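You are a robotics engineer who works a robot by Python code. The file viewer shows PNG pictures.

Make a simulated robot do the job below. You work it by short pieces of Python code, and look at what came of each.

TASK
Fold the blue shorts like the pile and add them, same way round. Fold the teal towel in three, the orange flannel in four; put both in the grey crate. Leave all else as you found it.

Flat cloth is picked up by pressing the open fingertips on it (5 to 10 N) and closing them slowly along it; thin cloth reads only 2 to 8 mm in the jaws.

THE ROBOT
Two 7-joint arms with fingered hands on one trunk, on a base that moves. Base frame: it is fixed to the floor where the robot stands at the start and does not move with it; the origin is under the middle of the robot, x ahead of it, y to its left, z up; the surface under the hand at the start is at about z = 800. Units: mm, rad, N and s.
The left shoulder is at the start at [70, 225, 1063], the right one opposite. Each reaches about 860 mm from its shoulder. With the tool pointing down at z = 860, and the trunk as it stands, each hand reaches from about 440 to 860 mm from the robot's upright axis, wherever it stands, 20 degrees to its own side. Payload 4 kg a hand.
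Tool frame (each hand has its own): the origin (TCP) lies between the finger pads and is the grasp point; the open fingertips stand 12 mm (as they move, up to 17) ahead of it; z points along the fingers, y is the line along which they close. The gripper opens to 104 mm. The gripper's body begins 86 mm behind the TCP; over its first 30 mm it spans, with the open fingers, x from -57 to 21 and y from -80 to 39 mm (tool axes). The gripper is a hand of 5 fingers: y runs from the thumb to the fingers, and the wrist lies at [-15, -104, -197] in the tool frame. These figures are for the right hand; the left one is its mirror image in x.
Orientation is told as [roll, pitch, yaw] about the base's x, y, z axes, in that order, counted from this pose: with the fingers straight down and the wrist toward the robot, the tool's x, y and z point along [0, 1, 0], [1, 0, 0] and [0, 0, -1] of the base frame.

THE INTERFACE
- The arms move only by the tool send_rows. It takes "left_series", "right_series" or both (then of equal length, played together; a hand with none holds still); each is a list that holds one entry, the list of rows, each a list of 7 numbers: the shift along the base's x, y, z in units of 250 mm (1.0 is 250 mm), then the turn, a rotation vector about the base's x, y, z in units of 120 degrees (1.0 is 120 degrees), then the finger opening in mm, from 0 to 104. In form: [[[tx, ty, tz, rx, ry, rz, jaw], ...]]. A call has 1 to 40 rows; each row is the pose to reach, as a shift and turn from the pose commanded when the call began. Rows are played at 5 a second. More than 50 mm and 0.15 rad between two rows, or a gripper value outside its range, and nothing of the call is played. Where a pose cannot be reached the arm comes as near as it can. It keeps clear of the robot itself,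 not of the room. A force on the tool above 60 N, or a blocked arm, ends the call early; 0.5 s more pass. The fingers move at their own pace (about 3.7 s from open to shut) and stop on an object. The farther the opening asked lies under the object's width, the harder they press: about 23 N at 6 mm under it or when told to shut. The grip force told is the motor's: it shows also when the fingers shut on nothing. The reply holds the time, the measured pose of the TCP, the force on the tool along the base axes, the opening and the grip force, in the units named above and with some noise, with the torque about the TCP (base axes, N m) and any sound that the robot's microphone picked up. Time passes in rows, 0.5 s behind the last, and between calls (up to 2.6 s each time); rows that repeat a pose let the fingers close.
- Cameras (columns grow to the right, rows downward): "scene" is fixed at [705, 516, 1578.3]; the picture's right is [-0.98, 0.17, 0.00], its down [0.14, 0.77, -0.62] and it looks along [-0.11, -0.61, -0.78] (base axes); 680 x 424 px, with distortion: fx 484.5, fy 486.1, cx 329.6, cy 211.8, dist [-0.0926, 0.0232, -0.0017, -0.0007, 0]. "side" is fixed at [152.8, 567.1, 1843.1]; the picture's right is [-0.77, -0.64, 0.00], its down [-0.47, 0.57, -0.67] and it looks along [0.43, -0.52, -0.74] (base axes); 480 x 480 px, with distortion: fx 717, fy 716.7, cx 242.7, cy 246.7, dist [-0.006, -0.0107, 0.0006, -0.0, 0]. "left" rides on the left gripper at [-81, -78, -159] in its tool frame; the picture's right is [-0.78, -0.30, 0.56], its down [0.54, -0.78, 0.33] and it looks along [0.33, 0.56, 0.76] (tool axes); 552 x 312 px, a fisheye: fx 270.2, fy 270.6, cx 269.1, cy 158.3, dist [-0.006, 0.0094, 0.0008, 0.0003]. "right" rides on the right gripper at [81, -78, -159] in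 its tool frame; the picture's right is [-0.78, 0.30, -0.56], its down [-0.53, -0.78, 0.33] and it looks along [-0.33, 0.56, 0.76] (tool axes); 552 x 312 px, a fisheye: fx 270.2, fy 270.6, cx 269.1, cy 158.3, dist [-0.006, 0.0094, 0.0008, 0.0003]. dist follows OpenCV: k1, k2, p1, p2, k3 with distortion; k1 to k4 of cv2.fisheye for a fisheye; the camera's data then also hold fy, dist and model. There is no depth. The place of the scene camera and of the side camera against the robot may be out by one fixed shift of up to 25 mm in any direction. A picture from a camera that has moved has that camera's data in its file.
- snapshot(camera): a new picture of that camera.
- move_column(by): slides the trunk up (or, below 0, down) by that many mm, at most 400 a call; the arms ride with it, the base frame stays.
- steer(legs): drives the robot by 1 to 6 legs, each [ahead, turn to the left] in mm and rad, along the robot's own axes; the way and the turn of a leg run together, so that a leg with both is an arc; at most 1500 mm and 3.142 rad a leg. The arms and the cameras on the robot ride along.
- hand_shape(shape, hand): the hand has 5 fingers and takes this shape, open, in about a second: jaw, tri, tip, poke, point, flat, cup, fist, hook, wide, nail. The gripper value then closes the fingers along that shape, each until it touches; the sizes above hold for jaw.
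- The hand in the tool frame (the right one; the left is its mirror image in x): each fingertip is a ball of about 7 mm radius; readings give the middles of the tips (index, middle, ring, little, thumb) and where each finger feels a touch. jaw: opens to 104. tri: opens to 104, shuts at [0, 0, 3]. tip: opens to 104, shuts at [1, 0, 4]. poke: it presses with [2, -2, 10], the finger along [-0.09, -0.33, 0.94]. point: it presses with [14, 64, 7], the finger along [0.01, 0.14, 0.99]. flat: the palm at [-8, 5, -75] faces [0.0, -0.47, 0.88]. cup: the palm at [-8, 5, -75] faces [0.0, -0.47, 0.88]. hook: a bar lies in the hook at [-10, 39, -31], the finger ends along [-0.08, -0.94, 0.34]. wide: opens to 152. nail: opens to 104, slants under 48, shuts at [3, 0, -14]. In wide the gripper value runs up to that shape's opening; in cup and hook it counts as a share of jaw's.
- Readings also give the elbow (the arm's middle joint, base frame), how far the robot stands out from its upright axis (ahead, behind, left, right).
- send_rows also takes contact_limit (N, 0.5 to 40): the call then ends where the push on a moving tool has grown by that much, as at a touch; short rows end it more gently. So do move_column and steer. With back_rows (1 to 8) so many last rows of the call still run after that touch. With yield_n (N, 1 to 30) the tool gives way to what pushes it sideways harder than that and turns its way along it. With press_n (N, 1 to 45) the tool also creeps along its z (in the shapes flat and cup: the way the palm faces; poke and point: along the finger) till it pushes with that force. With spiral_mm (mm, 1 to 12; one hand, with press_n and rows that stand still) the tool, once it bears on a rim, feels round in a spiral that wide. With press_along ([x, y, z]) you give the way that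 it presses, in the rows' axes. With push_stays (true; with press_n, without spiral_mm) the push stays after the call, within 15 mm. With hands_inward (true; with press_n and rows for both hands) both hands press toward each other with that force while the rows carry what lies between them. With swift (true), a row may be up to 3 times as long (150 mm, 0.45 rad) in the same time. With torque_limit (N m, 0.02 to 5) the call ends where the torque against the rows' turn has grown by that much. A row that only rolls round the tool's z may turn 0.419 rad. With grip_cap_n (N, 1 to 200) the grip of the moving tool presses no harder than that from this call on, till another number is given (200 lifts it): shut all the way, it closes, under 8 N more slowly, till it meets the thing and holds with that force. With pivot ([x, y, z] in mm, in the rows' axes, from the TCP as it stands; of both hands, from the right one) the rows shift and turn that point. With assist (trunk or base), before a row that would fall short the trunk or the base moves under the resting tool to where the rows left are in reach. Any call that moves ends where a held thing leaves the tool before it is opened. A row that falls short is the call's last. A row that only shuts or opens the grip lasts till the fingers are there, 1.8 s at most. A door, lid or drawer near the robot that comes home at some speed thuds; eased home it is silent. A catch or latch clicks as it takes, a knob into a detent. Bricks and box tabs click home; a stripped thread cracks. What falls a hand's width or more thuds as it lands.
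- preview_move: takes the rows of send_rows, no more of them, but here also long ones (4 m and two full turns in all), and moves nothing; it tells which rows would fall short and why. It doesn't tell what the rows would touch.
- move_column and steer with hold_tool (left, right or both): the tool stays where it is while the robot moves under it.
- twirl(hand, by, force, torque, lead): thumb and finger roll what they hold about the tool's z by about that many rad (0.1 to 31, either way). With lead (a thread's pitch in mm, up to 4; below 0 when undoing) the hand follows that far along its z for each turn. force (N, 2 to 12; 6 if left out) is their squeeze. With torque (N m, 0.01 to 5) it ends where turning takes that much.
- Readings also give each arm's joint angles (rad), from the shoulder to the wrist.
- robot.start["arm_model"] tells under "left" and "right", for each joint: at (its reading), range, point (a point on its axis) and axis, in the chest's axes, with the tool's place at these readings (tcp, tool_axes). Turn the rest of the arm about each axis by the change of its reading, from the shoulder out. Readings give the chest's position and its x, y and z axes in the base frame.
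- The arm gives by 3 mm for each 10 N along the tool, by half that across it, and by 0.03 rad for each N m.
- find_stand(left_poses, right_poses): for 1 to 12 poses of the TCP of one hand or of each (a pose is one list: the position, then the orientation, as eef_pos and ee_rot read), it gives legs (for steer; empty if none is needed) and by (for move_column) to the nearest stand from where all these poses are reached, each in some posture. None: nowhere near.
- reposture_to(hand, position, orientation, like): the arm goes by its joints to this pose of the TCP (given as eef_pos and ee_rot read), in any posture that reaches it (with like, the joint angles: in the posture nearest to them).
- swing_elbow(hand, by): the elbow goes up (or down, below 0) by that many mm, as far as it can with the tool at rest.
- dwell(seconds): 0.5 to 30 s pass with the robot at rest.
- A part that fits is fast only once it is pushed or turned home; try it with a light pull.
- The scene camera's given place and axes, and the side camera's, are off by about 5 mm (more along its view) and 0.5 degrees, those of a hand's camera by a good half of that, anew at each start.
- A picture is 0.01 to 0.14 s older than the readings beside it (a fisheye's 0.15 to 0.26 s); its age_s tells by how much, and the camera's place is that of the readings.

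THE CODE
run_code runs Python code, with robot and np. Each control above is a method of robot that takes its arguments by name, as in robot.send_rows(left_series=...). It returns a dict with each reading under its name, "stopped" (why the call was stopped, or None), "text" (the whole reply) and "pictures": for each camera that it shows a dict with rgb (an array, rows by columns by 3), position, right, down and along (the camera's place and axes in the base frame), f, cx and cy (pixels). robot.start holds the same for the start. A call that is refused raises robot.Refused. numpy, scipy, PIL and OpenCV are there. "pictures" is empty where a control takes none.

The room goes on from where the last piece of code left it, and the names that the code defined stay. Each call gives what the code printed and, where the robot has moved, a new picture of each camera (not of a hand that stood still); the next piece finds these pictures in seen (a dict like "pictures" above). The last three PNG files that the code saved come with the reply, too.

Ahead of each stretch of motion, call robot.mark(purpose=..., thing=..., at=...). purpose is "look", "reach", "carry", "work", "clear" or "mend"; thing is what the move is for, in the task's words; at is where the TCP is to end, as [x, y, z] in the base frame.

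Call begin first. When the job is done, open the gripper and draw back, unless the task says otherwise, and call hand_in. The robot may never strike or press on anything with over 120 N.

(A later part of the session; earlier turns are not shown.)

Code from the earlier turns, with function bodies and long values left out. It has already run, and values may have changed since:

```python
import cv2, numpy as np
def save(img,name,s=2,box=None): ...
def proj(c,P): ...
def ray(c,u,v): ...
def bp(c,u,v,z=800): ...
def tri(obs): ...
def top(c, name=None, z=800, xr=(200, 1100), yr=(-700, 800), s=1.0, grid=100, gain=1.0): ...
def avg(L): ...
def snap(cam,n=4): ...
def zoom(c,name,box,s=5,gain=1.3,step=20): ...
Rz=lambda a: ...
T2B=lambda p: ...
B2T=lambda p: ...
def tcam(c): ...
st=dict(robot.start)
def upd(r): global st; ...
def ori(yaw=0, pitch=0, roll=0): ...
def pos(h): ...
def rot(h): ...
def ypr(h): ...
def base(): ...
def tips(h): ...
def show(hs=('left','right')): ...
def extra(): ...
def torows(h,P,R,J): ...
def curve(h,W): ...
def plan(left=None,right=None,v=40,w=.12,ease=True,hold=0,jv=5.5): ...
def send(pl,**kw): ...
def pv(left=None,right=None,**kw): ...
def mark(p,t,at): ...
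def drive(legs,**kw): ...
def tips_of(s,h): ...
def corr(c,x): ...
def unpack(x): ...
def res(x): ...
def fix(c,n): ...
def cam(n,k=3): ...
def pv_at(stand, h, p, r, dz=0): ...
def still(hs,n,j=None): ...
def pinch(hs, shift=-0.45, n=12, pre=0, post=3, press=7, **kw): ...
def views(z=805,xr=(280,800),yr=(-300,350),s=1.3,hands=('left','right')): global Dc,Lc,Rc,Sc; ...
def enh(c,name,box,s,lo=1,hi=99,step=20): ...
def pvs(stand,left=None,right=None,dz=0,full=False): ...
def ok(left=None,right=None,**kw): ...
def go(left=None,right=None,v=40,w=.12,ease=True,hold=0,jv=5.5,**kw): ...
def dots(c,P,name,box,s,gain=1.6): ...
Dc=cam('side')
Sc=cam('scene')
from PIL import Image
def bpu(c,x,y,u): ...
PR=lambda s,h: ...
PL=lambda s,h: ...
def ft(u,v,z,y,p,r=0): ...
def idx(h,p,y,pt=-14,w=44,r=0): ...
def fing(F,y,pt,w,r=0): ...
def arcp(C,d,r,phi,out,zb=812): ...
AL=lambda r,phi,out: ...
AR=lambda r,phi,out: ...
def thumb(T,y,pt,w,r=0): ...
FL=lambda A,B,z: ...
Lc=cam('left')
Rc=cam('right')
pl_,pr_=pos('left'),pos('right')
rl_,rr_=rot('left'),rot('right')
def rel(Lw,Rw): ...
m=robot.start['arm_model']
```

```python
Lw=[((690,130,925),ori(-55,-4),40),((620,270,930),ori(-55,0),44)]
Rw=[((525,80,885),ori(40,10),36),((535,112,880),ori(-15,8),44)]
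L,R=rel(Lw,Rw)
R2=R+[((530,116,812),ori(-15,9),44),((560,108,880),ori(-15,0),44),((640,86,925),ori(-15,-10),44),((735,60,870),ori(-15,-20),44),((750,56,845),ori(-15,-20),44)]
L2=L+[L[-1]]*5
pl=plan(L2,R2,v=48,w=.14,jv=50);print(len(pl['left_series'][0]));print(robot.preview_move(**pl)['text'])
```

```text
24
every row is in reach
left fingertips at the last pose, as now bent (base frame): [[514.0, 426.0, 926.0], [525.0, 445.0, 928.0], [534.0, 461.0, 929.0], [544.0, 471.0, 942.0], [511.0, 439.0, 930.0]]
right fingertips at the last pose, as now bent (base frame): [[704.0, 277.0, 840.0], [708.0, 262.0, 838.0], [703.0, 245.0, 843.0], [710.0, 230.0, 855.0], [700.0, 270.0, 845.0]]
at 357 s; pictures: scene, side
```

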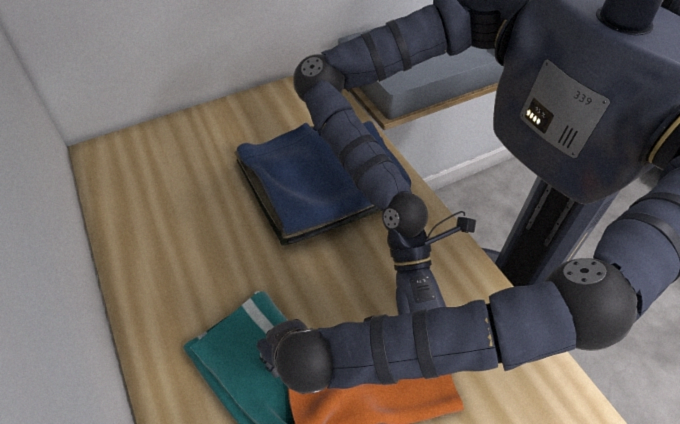

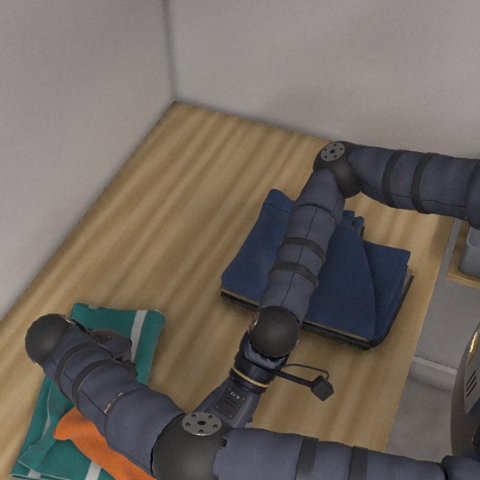

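```python
Lw=[((700,130,925),ori(-70,-4),40),((650,265,935),ori(-62,0),44)]
Rw=[((525,80,885),ori(40,10),36),((530,112,880),ori(-15,8),44)]
L,R=rel(Lw,Rw)
mark('clear','orange flannel',(530,112,880))
go(L,R);show()
views(z=812,xr=(400,950),yr=(-250,330),s=1.3)
Image.fromarray(np.hstack([Lc['rgb'],Rc['rgb']])).resize((1656,468),Image.BICUBIC).save('c.png')
```

```text
t 362.6 stop None base [100.7 -79.5   5.7] chest z 1154.6
  left [650.2 265.8 934.8] [-62.1  -0.2   0.2] F [ 0.9 -0.1  0.3] w 44.0 g 0.0 elb [ 319.  425. 1210.]
  right [530.3 111.4 880. ] [-15.1   8.3   0. ] F [ 1.1 -0.4 -0.1] w 41.8 g 0.1 elb [ 479. -168. 1051.]
   | left joints allow a turn about the tool's z of: [5.585, -0.524]
   | right joints allow a turn about the tool's z of: [0.349, -3.491]
t 362.6 stop None base [100.7 -79.5   5.7] chest z 1154.6
  left [650.2 265.8 934.8] [-62.1  -0.2   0.2] F [ 0.9 -0.1  0.3] w 44.0 g 0.0 elb [ 319.  425. 1210.]
  right [530.3 111.4 880. ] [-15.1   8.3   0. ] F [ 1.1 -0.4 -0.1] w 41.8 g 0.1 elb [ 479. -168. 1051.]
at 363 s; pictures: scene, right, left, side, a.png, b.png, c.png
```

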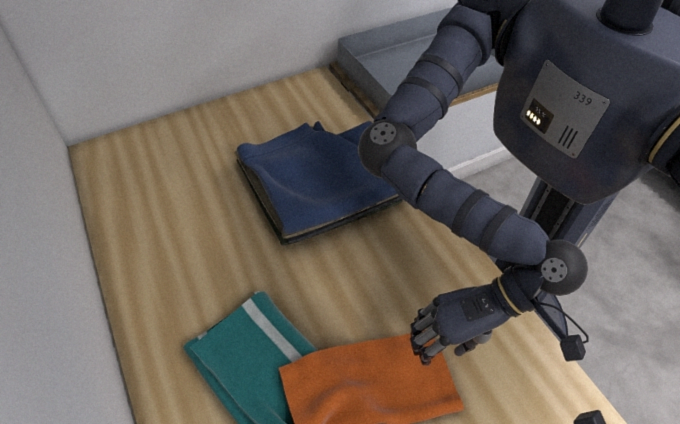

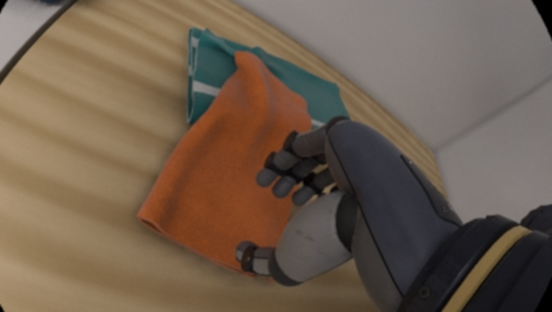

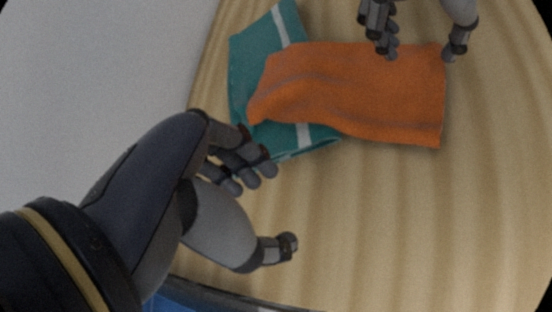

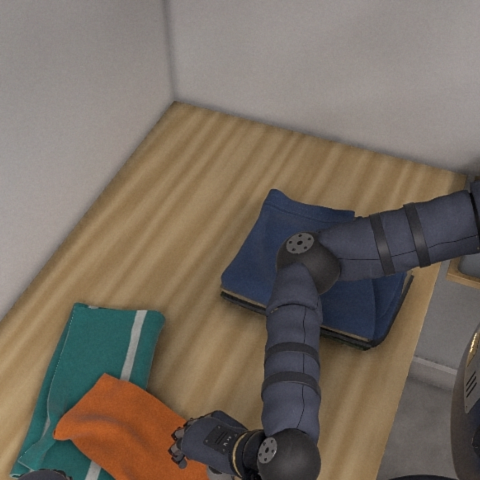

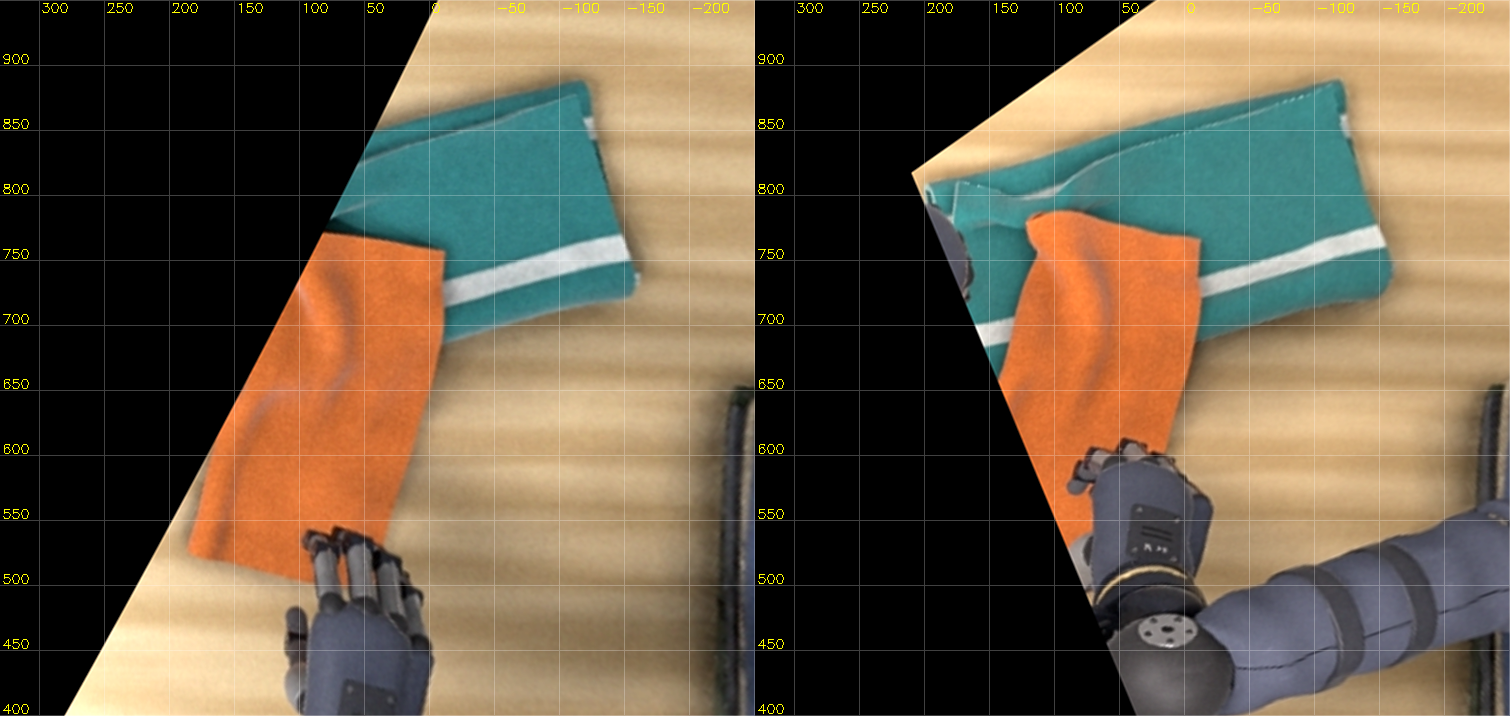

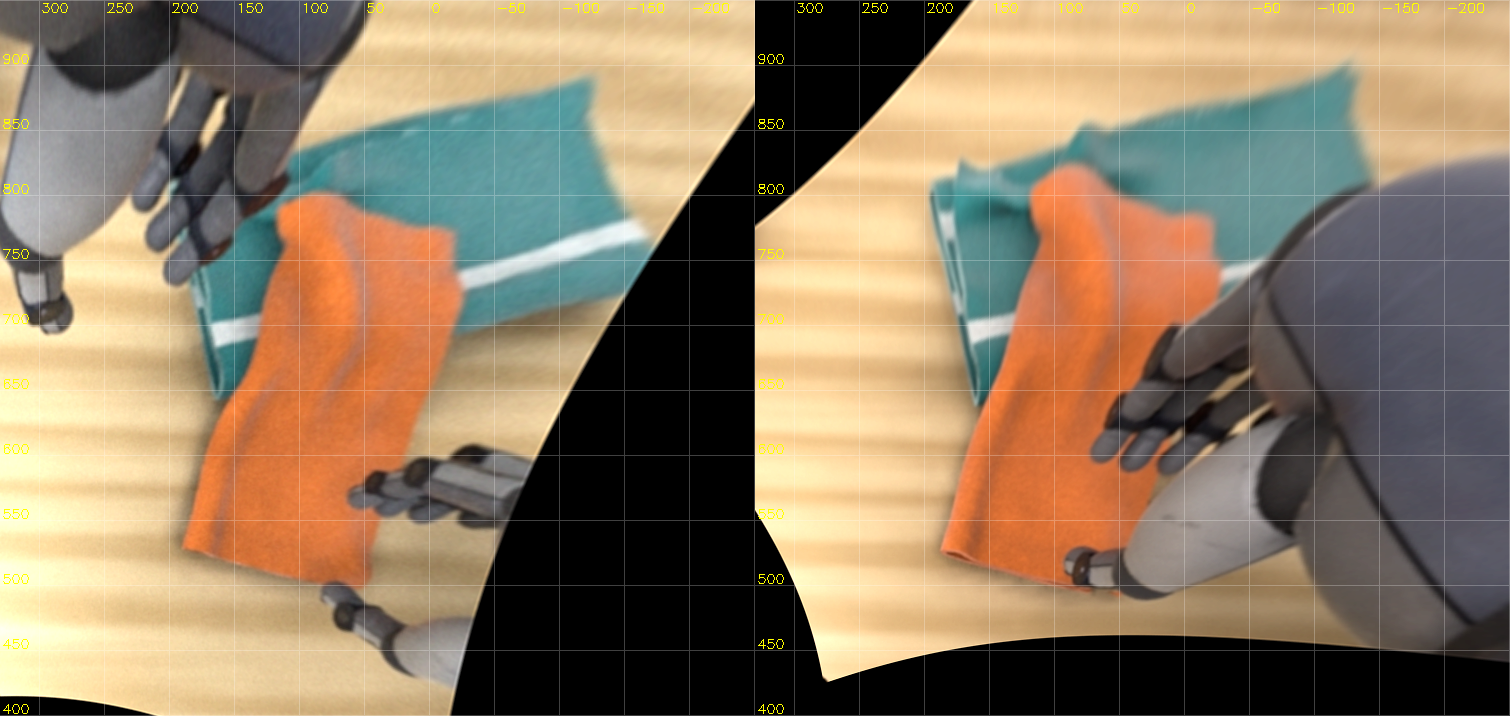

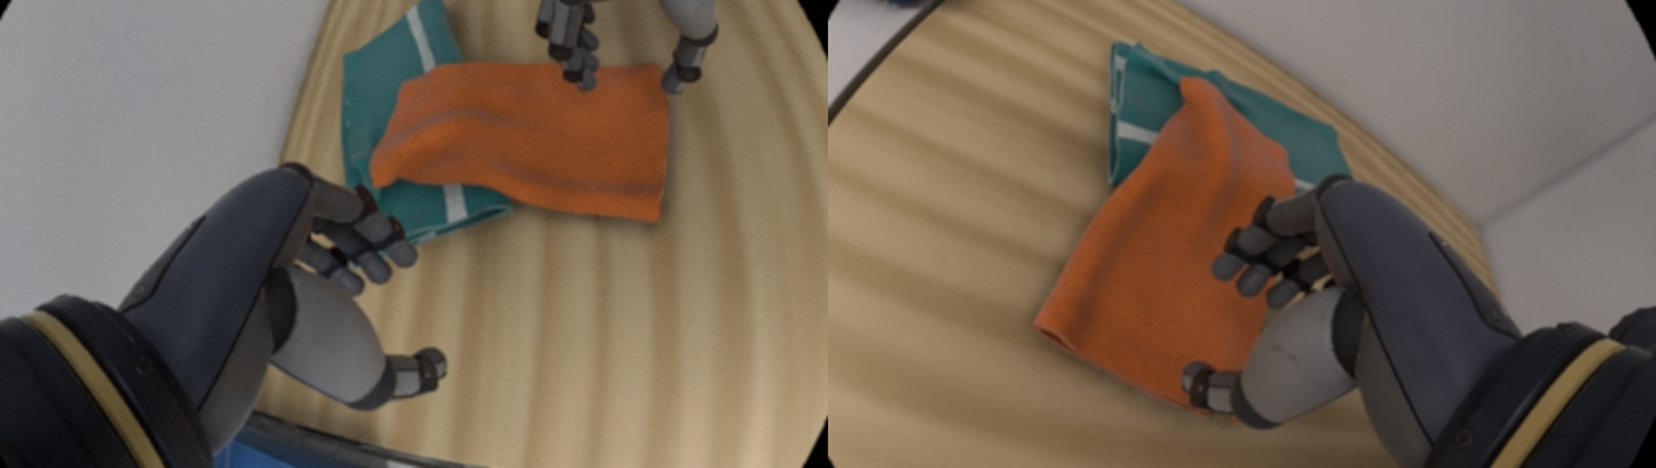

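```python
show()
Sc=cam('scene');Dc=cam('side');Lc=cam('left');Rc=cam('right')
Image.fromarray(np.hstack([top(c,None,z=807,xr=(450,620),yr=(0,230),s=3,grid=20,gain=1.6) for c in (Lc,Rc)])).save('a.png')
Image.fromarray(np.hstack([top(c,None,z=830,xr=(660,860),yr=(-50,180),s=2.2,grid=20,gain=1.6) for c in (Dc,Lc,Rc)])).save('b.png')
print(tips('right').round(0))
```

```text
t 362.6 stop None base [100.7 -79.5   5.7] chest z 1154.6
  left [650.2 265.8 934.8] [-62.1  -0.2   0.2] F [ 0.9 -0.1  0.3] w 44.0 g 0.0 elb [ 319.  425. 1210.]
  right [530.3 111.4 880. ] [-15.1   8.3   0. ] F [ 1.1 -0.4 -0.1] w 41.8 g 0.1 elb [ 479. -168. 1051.]
[[559. 109. 880.]
 [554.  94. 880.]
 [551.  77. 884.]
 [546.  62. 896.]
 [503. 119. 873.]]
at 363 s; pictures: a.png, b.png
```

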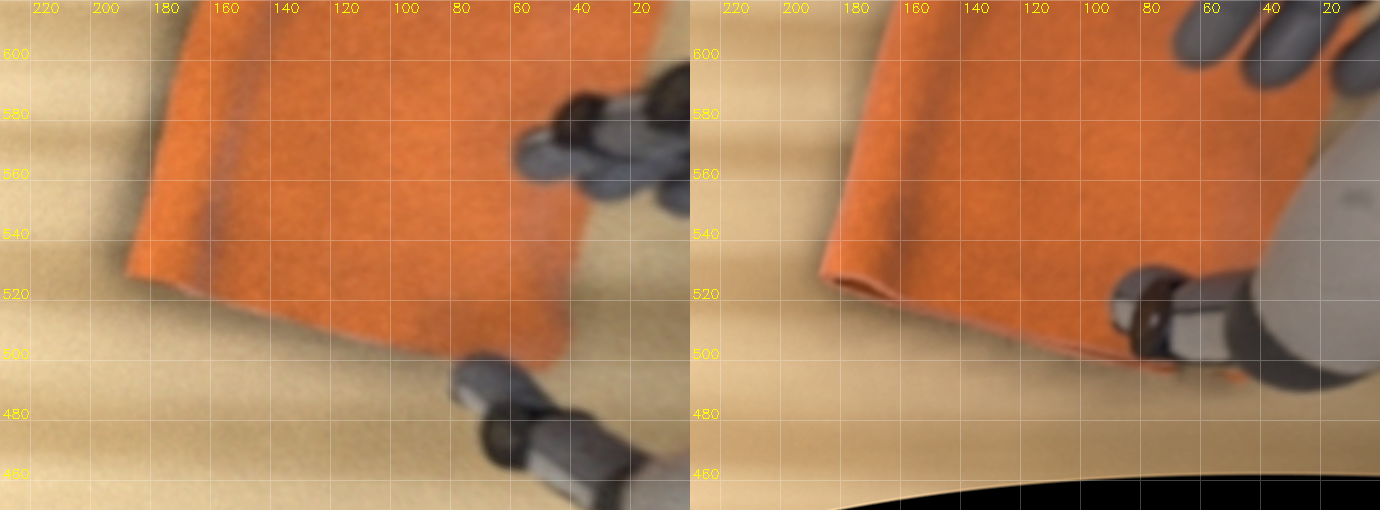

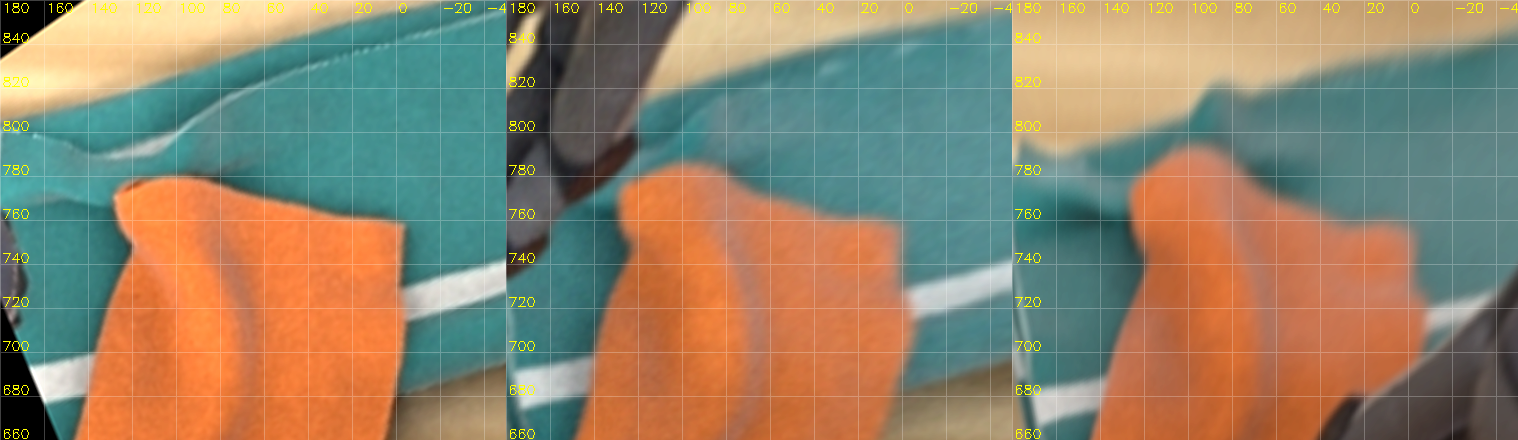

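```python
f=np.array([np.cos(np.radians(-12.5)),np.sin(np.radians(-12.5)),0])
E=np.array([509.5,114,0])
w1=thumb(E-12*f+[0,0,830],-12.5,8,42);w2=thumb(E-12*f+[0,0,809],-12.5,8,42)
mark('reach','orange flannel',w2[0])
go(right=[w1,w2],v=25)
print(tips('right').round(1))
pinch(['right'],shift=0.42,n=11,pre=3,press=7)
Sc=cam('scene');Dc=cam('side');Lc=cam('left');Rc=cam('right')
Image.fromarray(np.hstack([zoom(Rc,None,(130,130,370,312),s=3.2,gain=1.6)[:580],zoom(Lc,None,(310,0,550,182),s=3.2,gain=1.6)[:580]])).save('a.png')
```

```text
t 364.1 stop None base [100.7 -79.5   5.7] chest z 1153.5
  right [524.6 111.5 816.3] [-12.5   7.8   0.1] F [ 0.6 -1.   1.5] w 42.2 g 0.0 elb [ 466. -177. 1012.]
   | right_touch: [-, -, -, -, [2.7, -33.6, 12.3]]
   | right joints allow a turn about the tool's z of: [0.349, -1.92]
[[554.2 111.6 816.2]
 [549.3  94.8 816. ]
 [546.8  77.8 819.8]
 [543.   62.7 831.7]
 [496.6 117.8 809.2]]
t 367.7 stop None base [100.7 -79.5   5.7] chest z 1153.6
  right [541.4 108.1 815. ] [-12.4   8.    0.1] F [-1.5  0.7  6.6] w 10.1 g 22.5 elb [ 470. -183. 1013.]
   | left_mean force: [0.65, 0.4, 1.41]
   | right_mean force: [-1.61, 0.0, 6.57]
   | right joints allow a turn about the tool's z of: [0.349, -1.745]
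right [[554.0, 109.0, 813.0], [550.0, 94.0, 814.0], [543.0, 80.0, 815.0], [540.0, 65.0, 828.0], [537.0, 110.0, 814.0]]
at 368 s; pictures: scene, right, side, a.png
```

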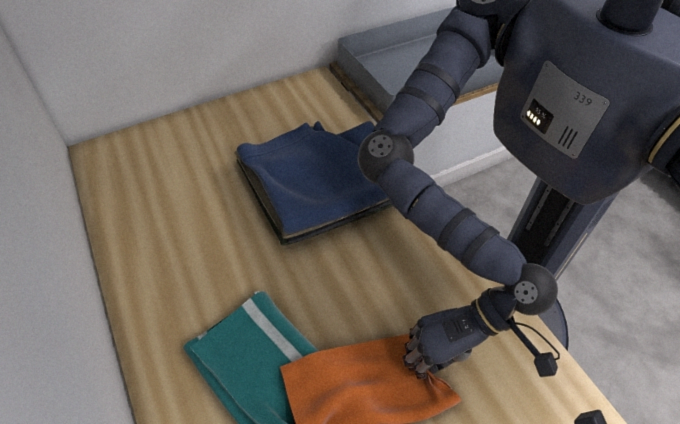

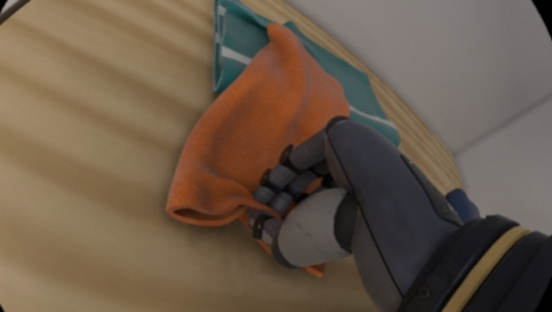

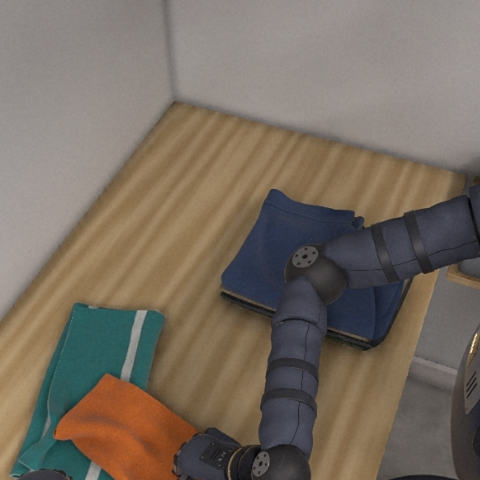

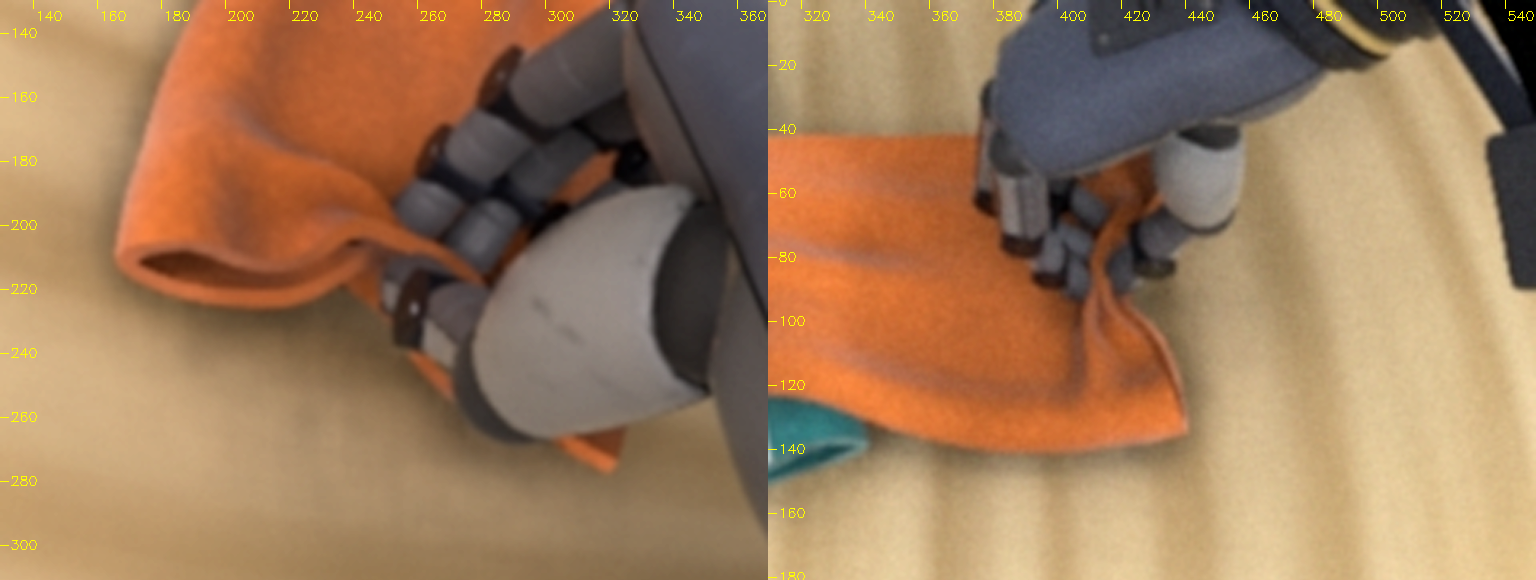

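```python
p0=pos('right');e=np.array([736,68.5,0])-[p0[0],p0[1],0];Ls=np.linalg.norm(e);e/=Ls
W=[(np.array([p0[0],p0[1],z])+e*s,ori(-12,pt),0) for s,z,pt in [(1,828,7),(18,862,3),(52,890,-4),(100,902,-12),(150,893,-19),(183,873,-24),(Ls,856,-26)]]
mark('work','orange flannel',W[-1][0])
go(right=W,v=20)
views(z=835,xr=(560,920),yr=(-170,230),s=1.8)
Image.fromarray(np.hstack([zoom(Rc,None,(100,60,380,260),s=2.8,gain=1.6),zoom(Lc,None,(170,0,450,200),s=2.8,gain=1.6)])).save('c.png')
```

```text
NOT OK: right hand would fall short: row 15 (row 15: the arm is stretched; short by 8.0 mm and 0.017 rad; no clear posture reaches the last pose from here; it does with the base 100.0 mm ahead and 0.0 to the left; it does with the tool turned by [0.175, -0.175, -0.087] rad about the base axes; with assist the robot looks for a place from which the rows are in reach)
Traceback (most recent call last):
  File "code138", line 5, in <module>
    go(right=W,v=20)
    ~~^^^^^^^^^^^^^^
  File "code43", line 8, in go
    if not ok(left,right,v=v,w=w,ease=ease,hold=hold,jv=jv): raise RuntimeError('out of reach')
                                                             ^^^^^^^^^^^^^^^^^^^^^^^^^^^^^^^^^^
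RuntimeError: out of reach
at 368 s; pictures: scene, side
```

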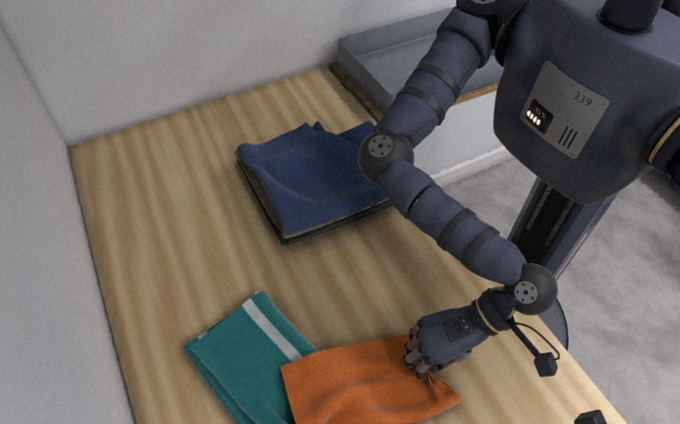

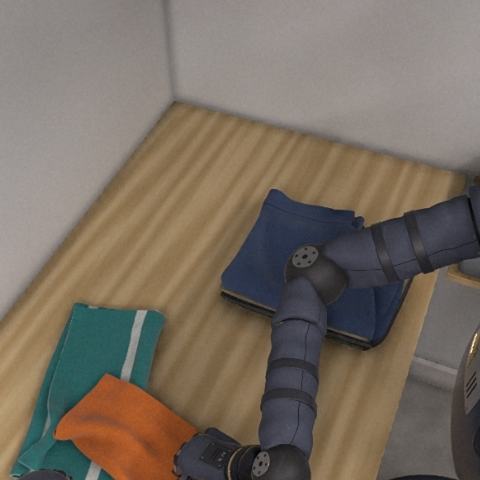

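```python
W=[(np.array([p0[0],p0[1],z])+e*s,ori(-12,pt),0) for s,z,pt in [(1,828,7),(18,862,3),(52,890,-3),(100,902,-9),(150,893,-14),(183,873,-17),(Ls,856,-18)]]
mark('work','orange flannel',W[-1][0])
go(right=W,v=20)
views(z=835,xr=(560,920),yr=(-170,230),s=1.8)
Image.fromarray(np.hstack([zoom(Rc,None,(100,60,380,260),s=2.8,gain=1.6),zoom(Lc,None,(170,0,450,200),s=2.8,gain=1.6)])).save('c.png')
```

```text
t 371.1 stop None base [100.7 -79.5   5.7] chest z 1153.6
  right [736.6  67.7 852.7] [-11.8 -18.2  -0. ] F [-2.2  0.7 -0.8] w 0.0 g 23.4 elb [ 495. -174. 1098.]
   | right joints allow a turn about the tool's z of: [0.0, -1.396]
at 371 s; pictures: scene, right, side, a.png, b.png, c.png
```

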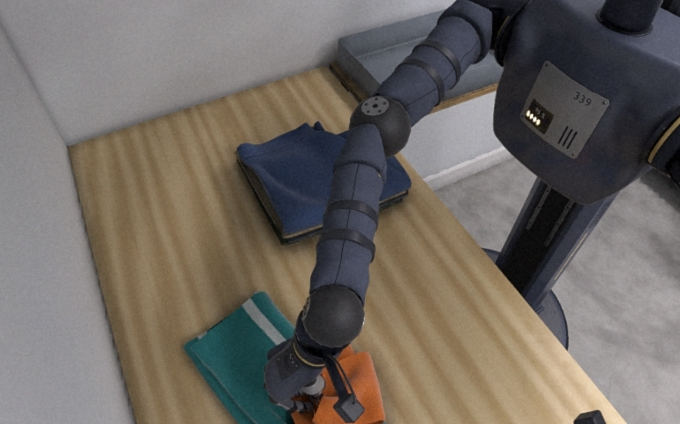

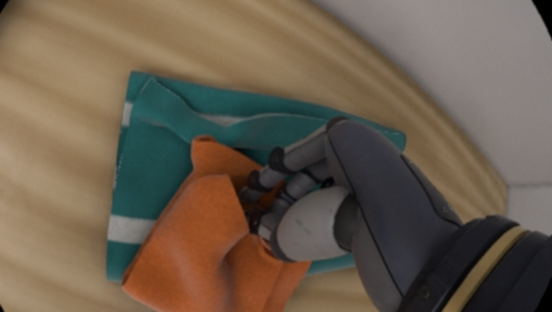

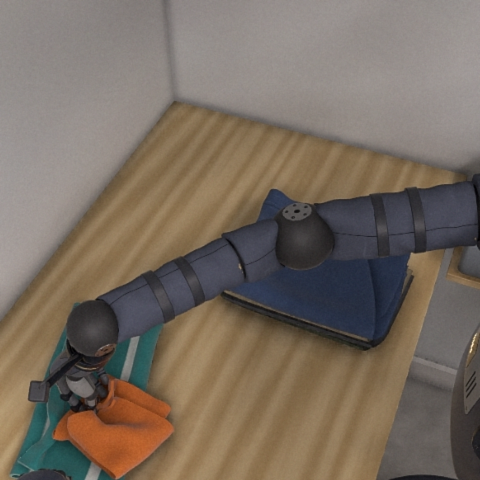

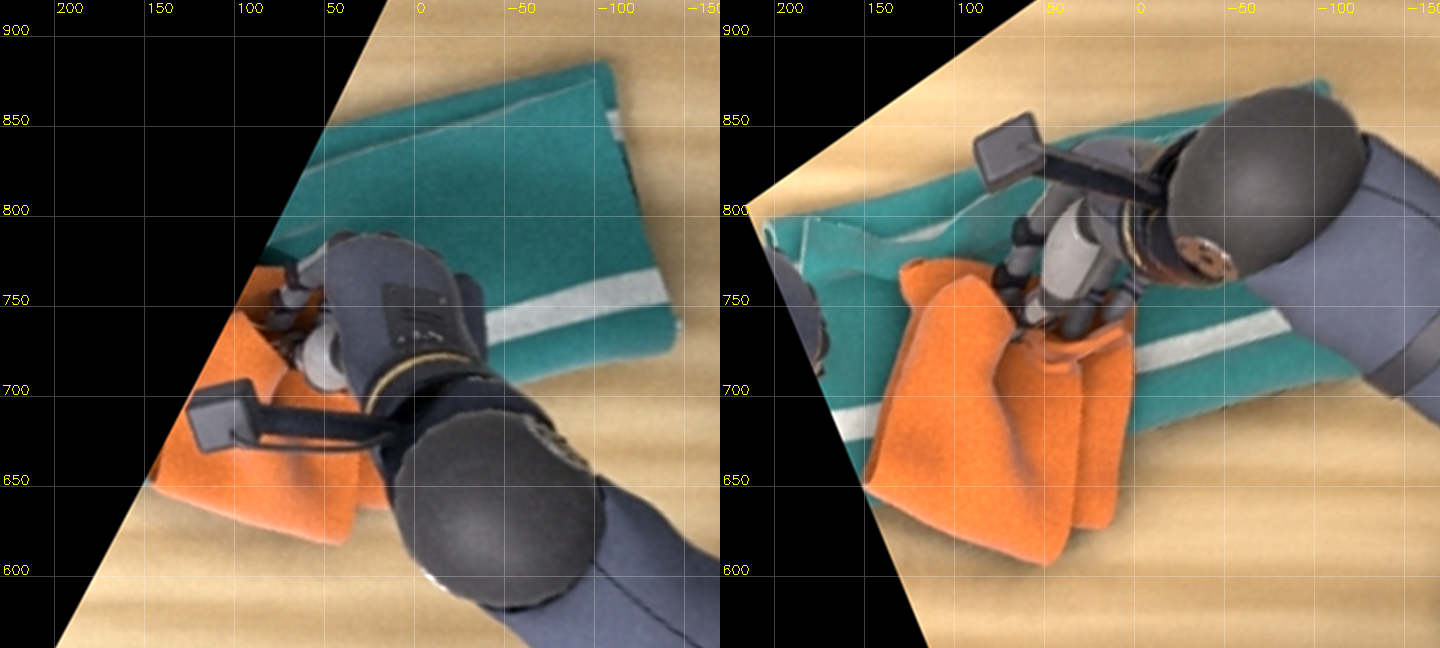

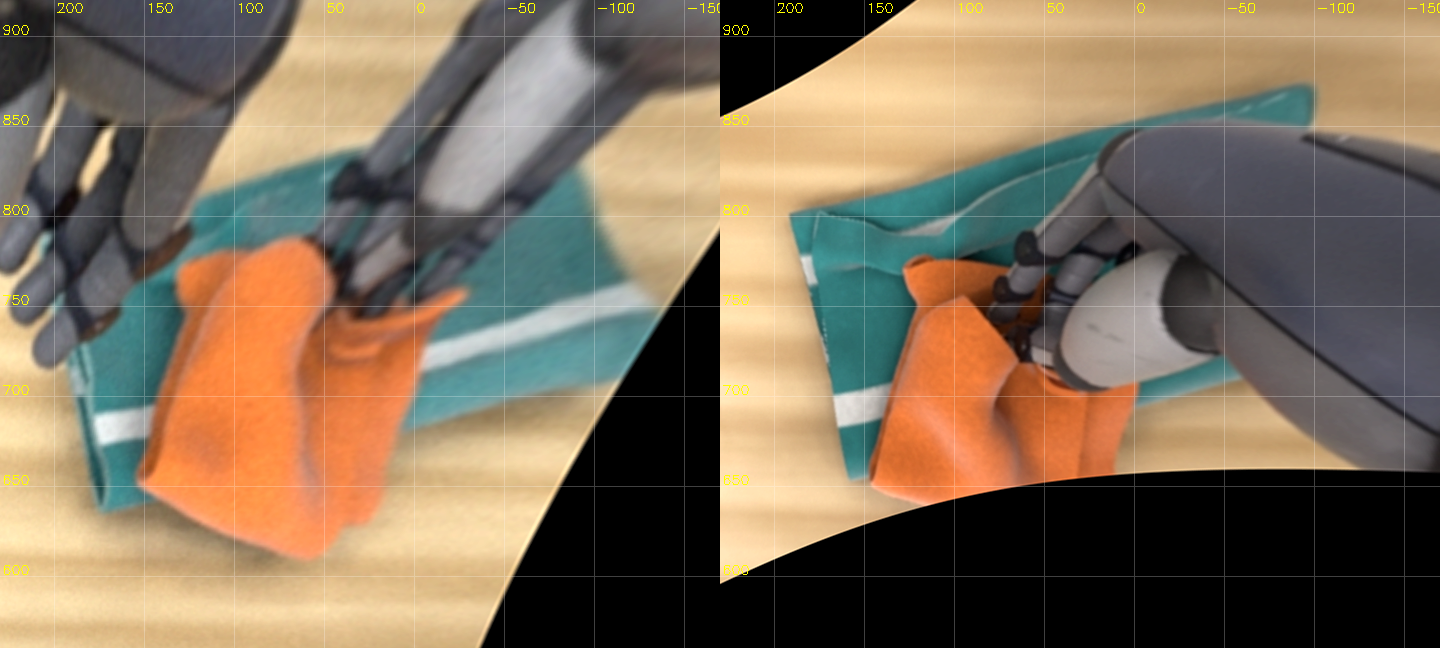

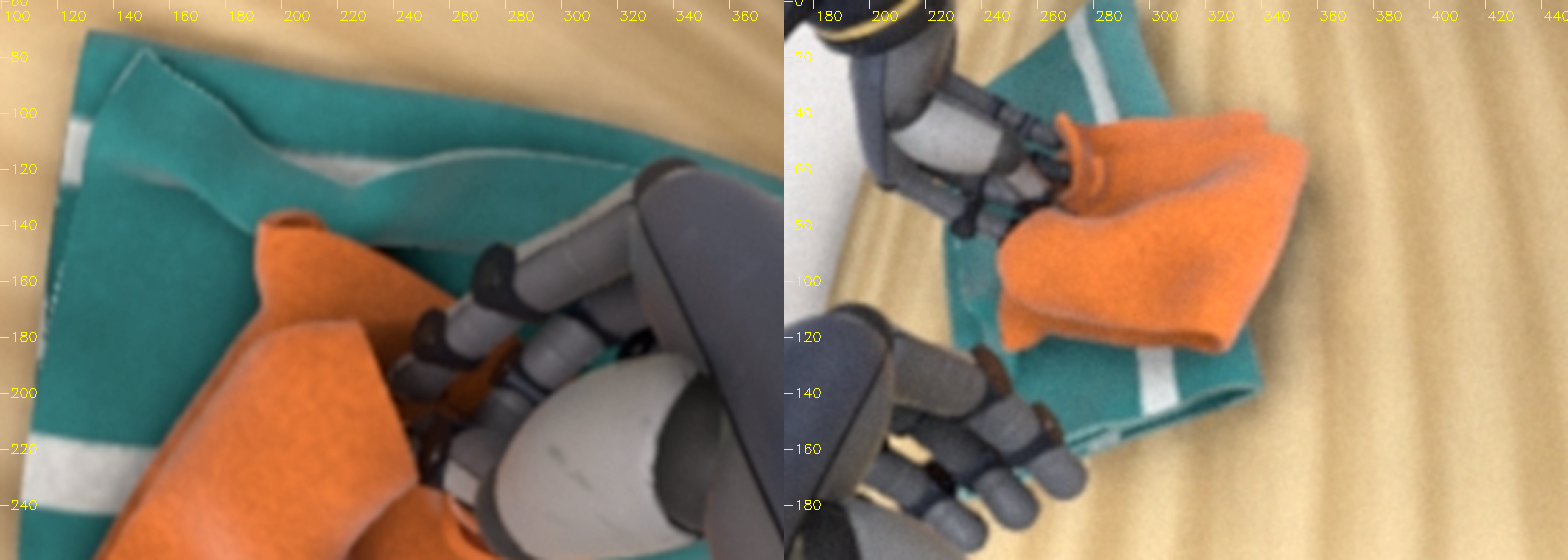

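```python
Sc=cam('scene',5);Dc=cam('side',5);Lc=cam('left',5);Rc=cam('right',5)
Image.fromarray(np.hstack([zoom(Dc,None,(40,360,190,480),s=5.5,gain=1.6),zoom(Sc,None,(260,304,400,424),s=5.5,gain=1.6)])).save('a.png')
Image.fromarray(np.hstack([zoom(Rc,None,(170,150,340,312),s=4.5,gain=1.9)[:720],zoom(Lc,None,(225,20,365,140),s=6,gain=1.5)[:720]])).save('b.png')
print(tips('right').round(0), st['right_fingertips'], st.get('right_touch'))
print(robot.dwell.__doc__ if hasattr(robot.dwell,'__doc__') else '')
```

```text
[[745.  79. 845.]
 [738.  55. 847.]
 [732.  40. 851.]
 [734.  25. 863.]
 [732.  73. 852.]] [[13.2, 7.8, 5.3], [-11.8, 6.0, 4.3], [-27.6, 1.8, 1.4], [-42.5, 3.1, -11.5], [4.1, -5.1, 2.0]] [None, None, None, None, [2.7, -33.6, 12.3]]
None
at 371 s; pictures: a.png, b.png
```

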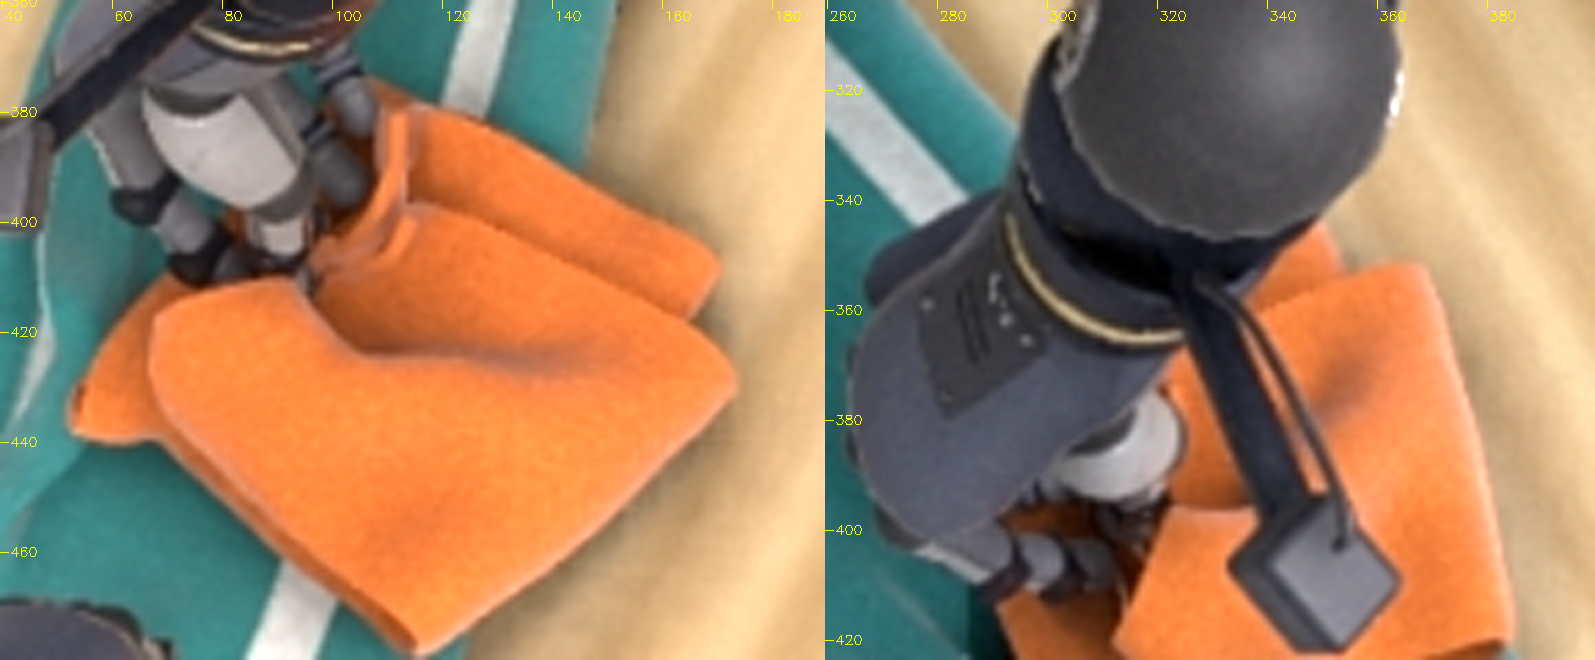

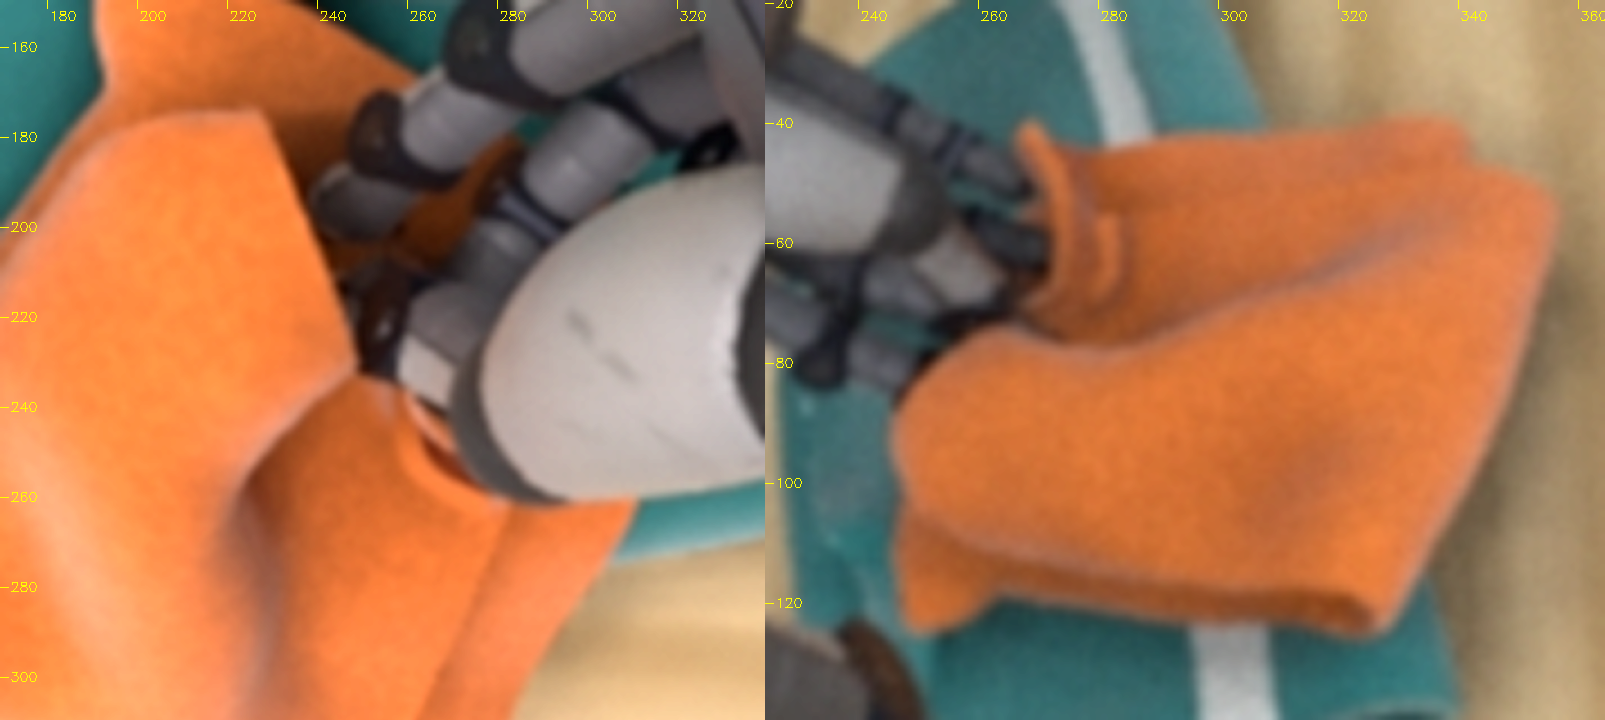

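```python
p0=pos('right');f=np.array([np.cos(np.radians(-15)),np.sin(np.radians(-15)),0]);rt=np.array([f[1],-f[0],0])
W=[(p0+f*6+rt*5+[0,0,-1],ori(-12,-16),0),(p0+f*17+rt*6+[0,0,1],ori(-12,-10),24),(p0+f*34+rt*10+[0,0,8],ori(-10,0),30),(p0+f*50+rt*18+[0,0,24],ori(-5,7),32),(np.array([765,0,925]),ori(20,8),40)]
mark('clear','orange flannel',W[-1][0])
go(right=W,v=16)
views(z=835,xr=(560,920),yr=(-170,230),s=1.8)
Image.fromarray(np.hstack([zoom(Dc,None,(40,360,190,480),s=5.5,gain=1.6),zoom(Lc,None,(225,20,375,140),s=5.5,gain=1.5)])).save('c.png')
```

```text
t 374.3 stop None base [100.7 -79.5   5.7] chest z 1153.6
  right [765.1  -0.  925.5] [19.9  8.1 -0.1] F [ 0.6 -0.3 -1.2] w 39.2 g 0.0 elb [ 521. -341. 1136.]
   | right joints allow a turn about the tool's z of: [1.571, -1.571]
at 374 s; pictures: scene, right, side, a.png, b.png, c.png
```

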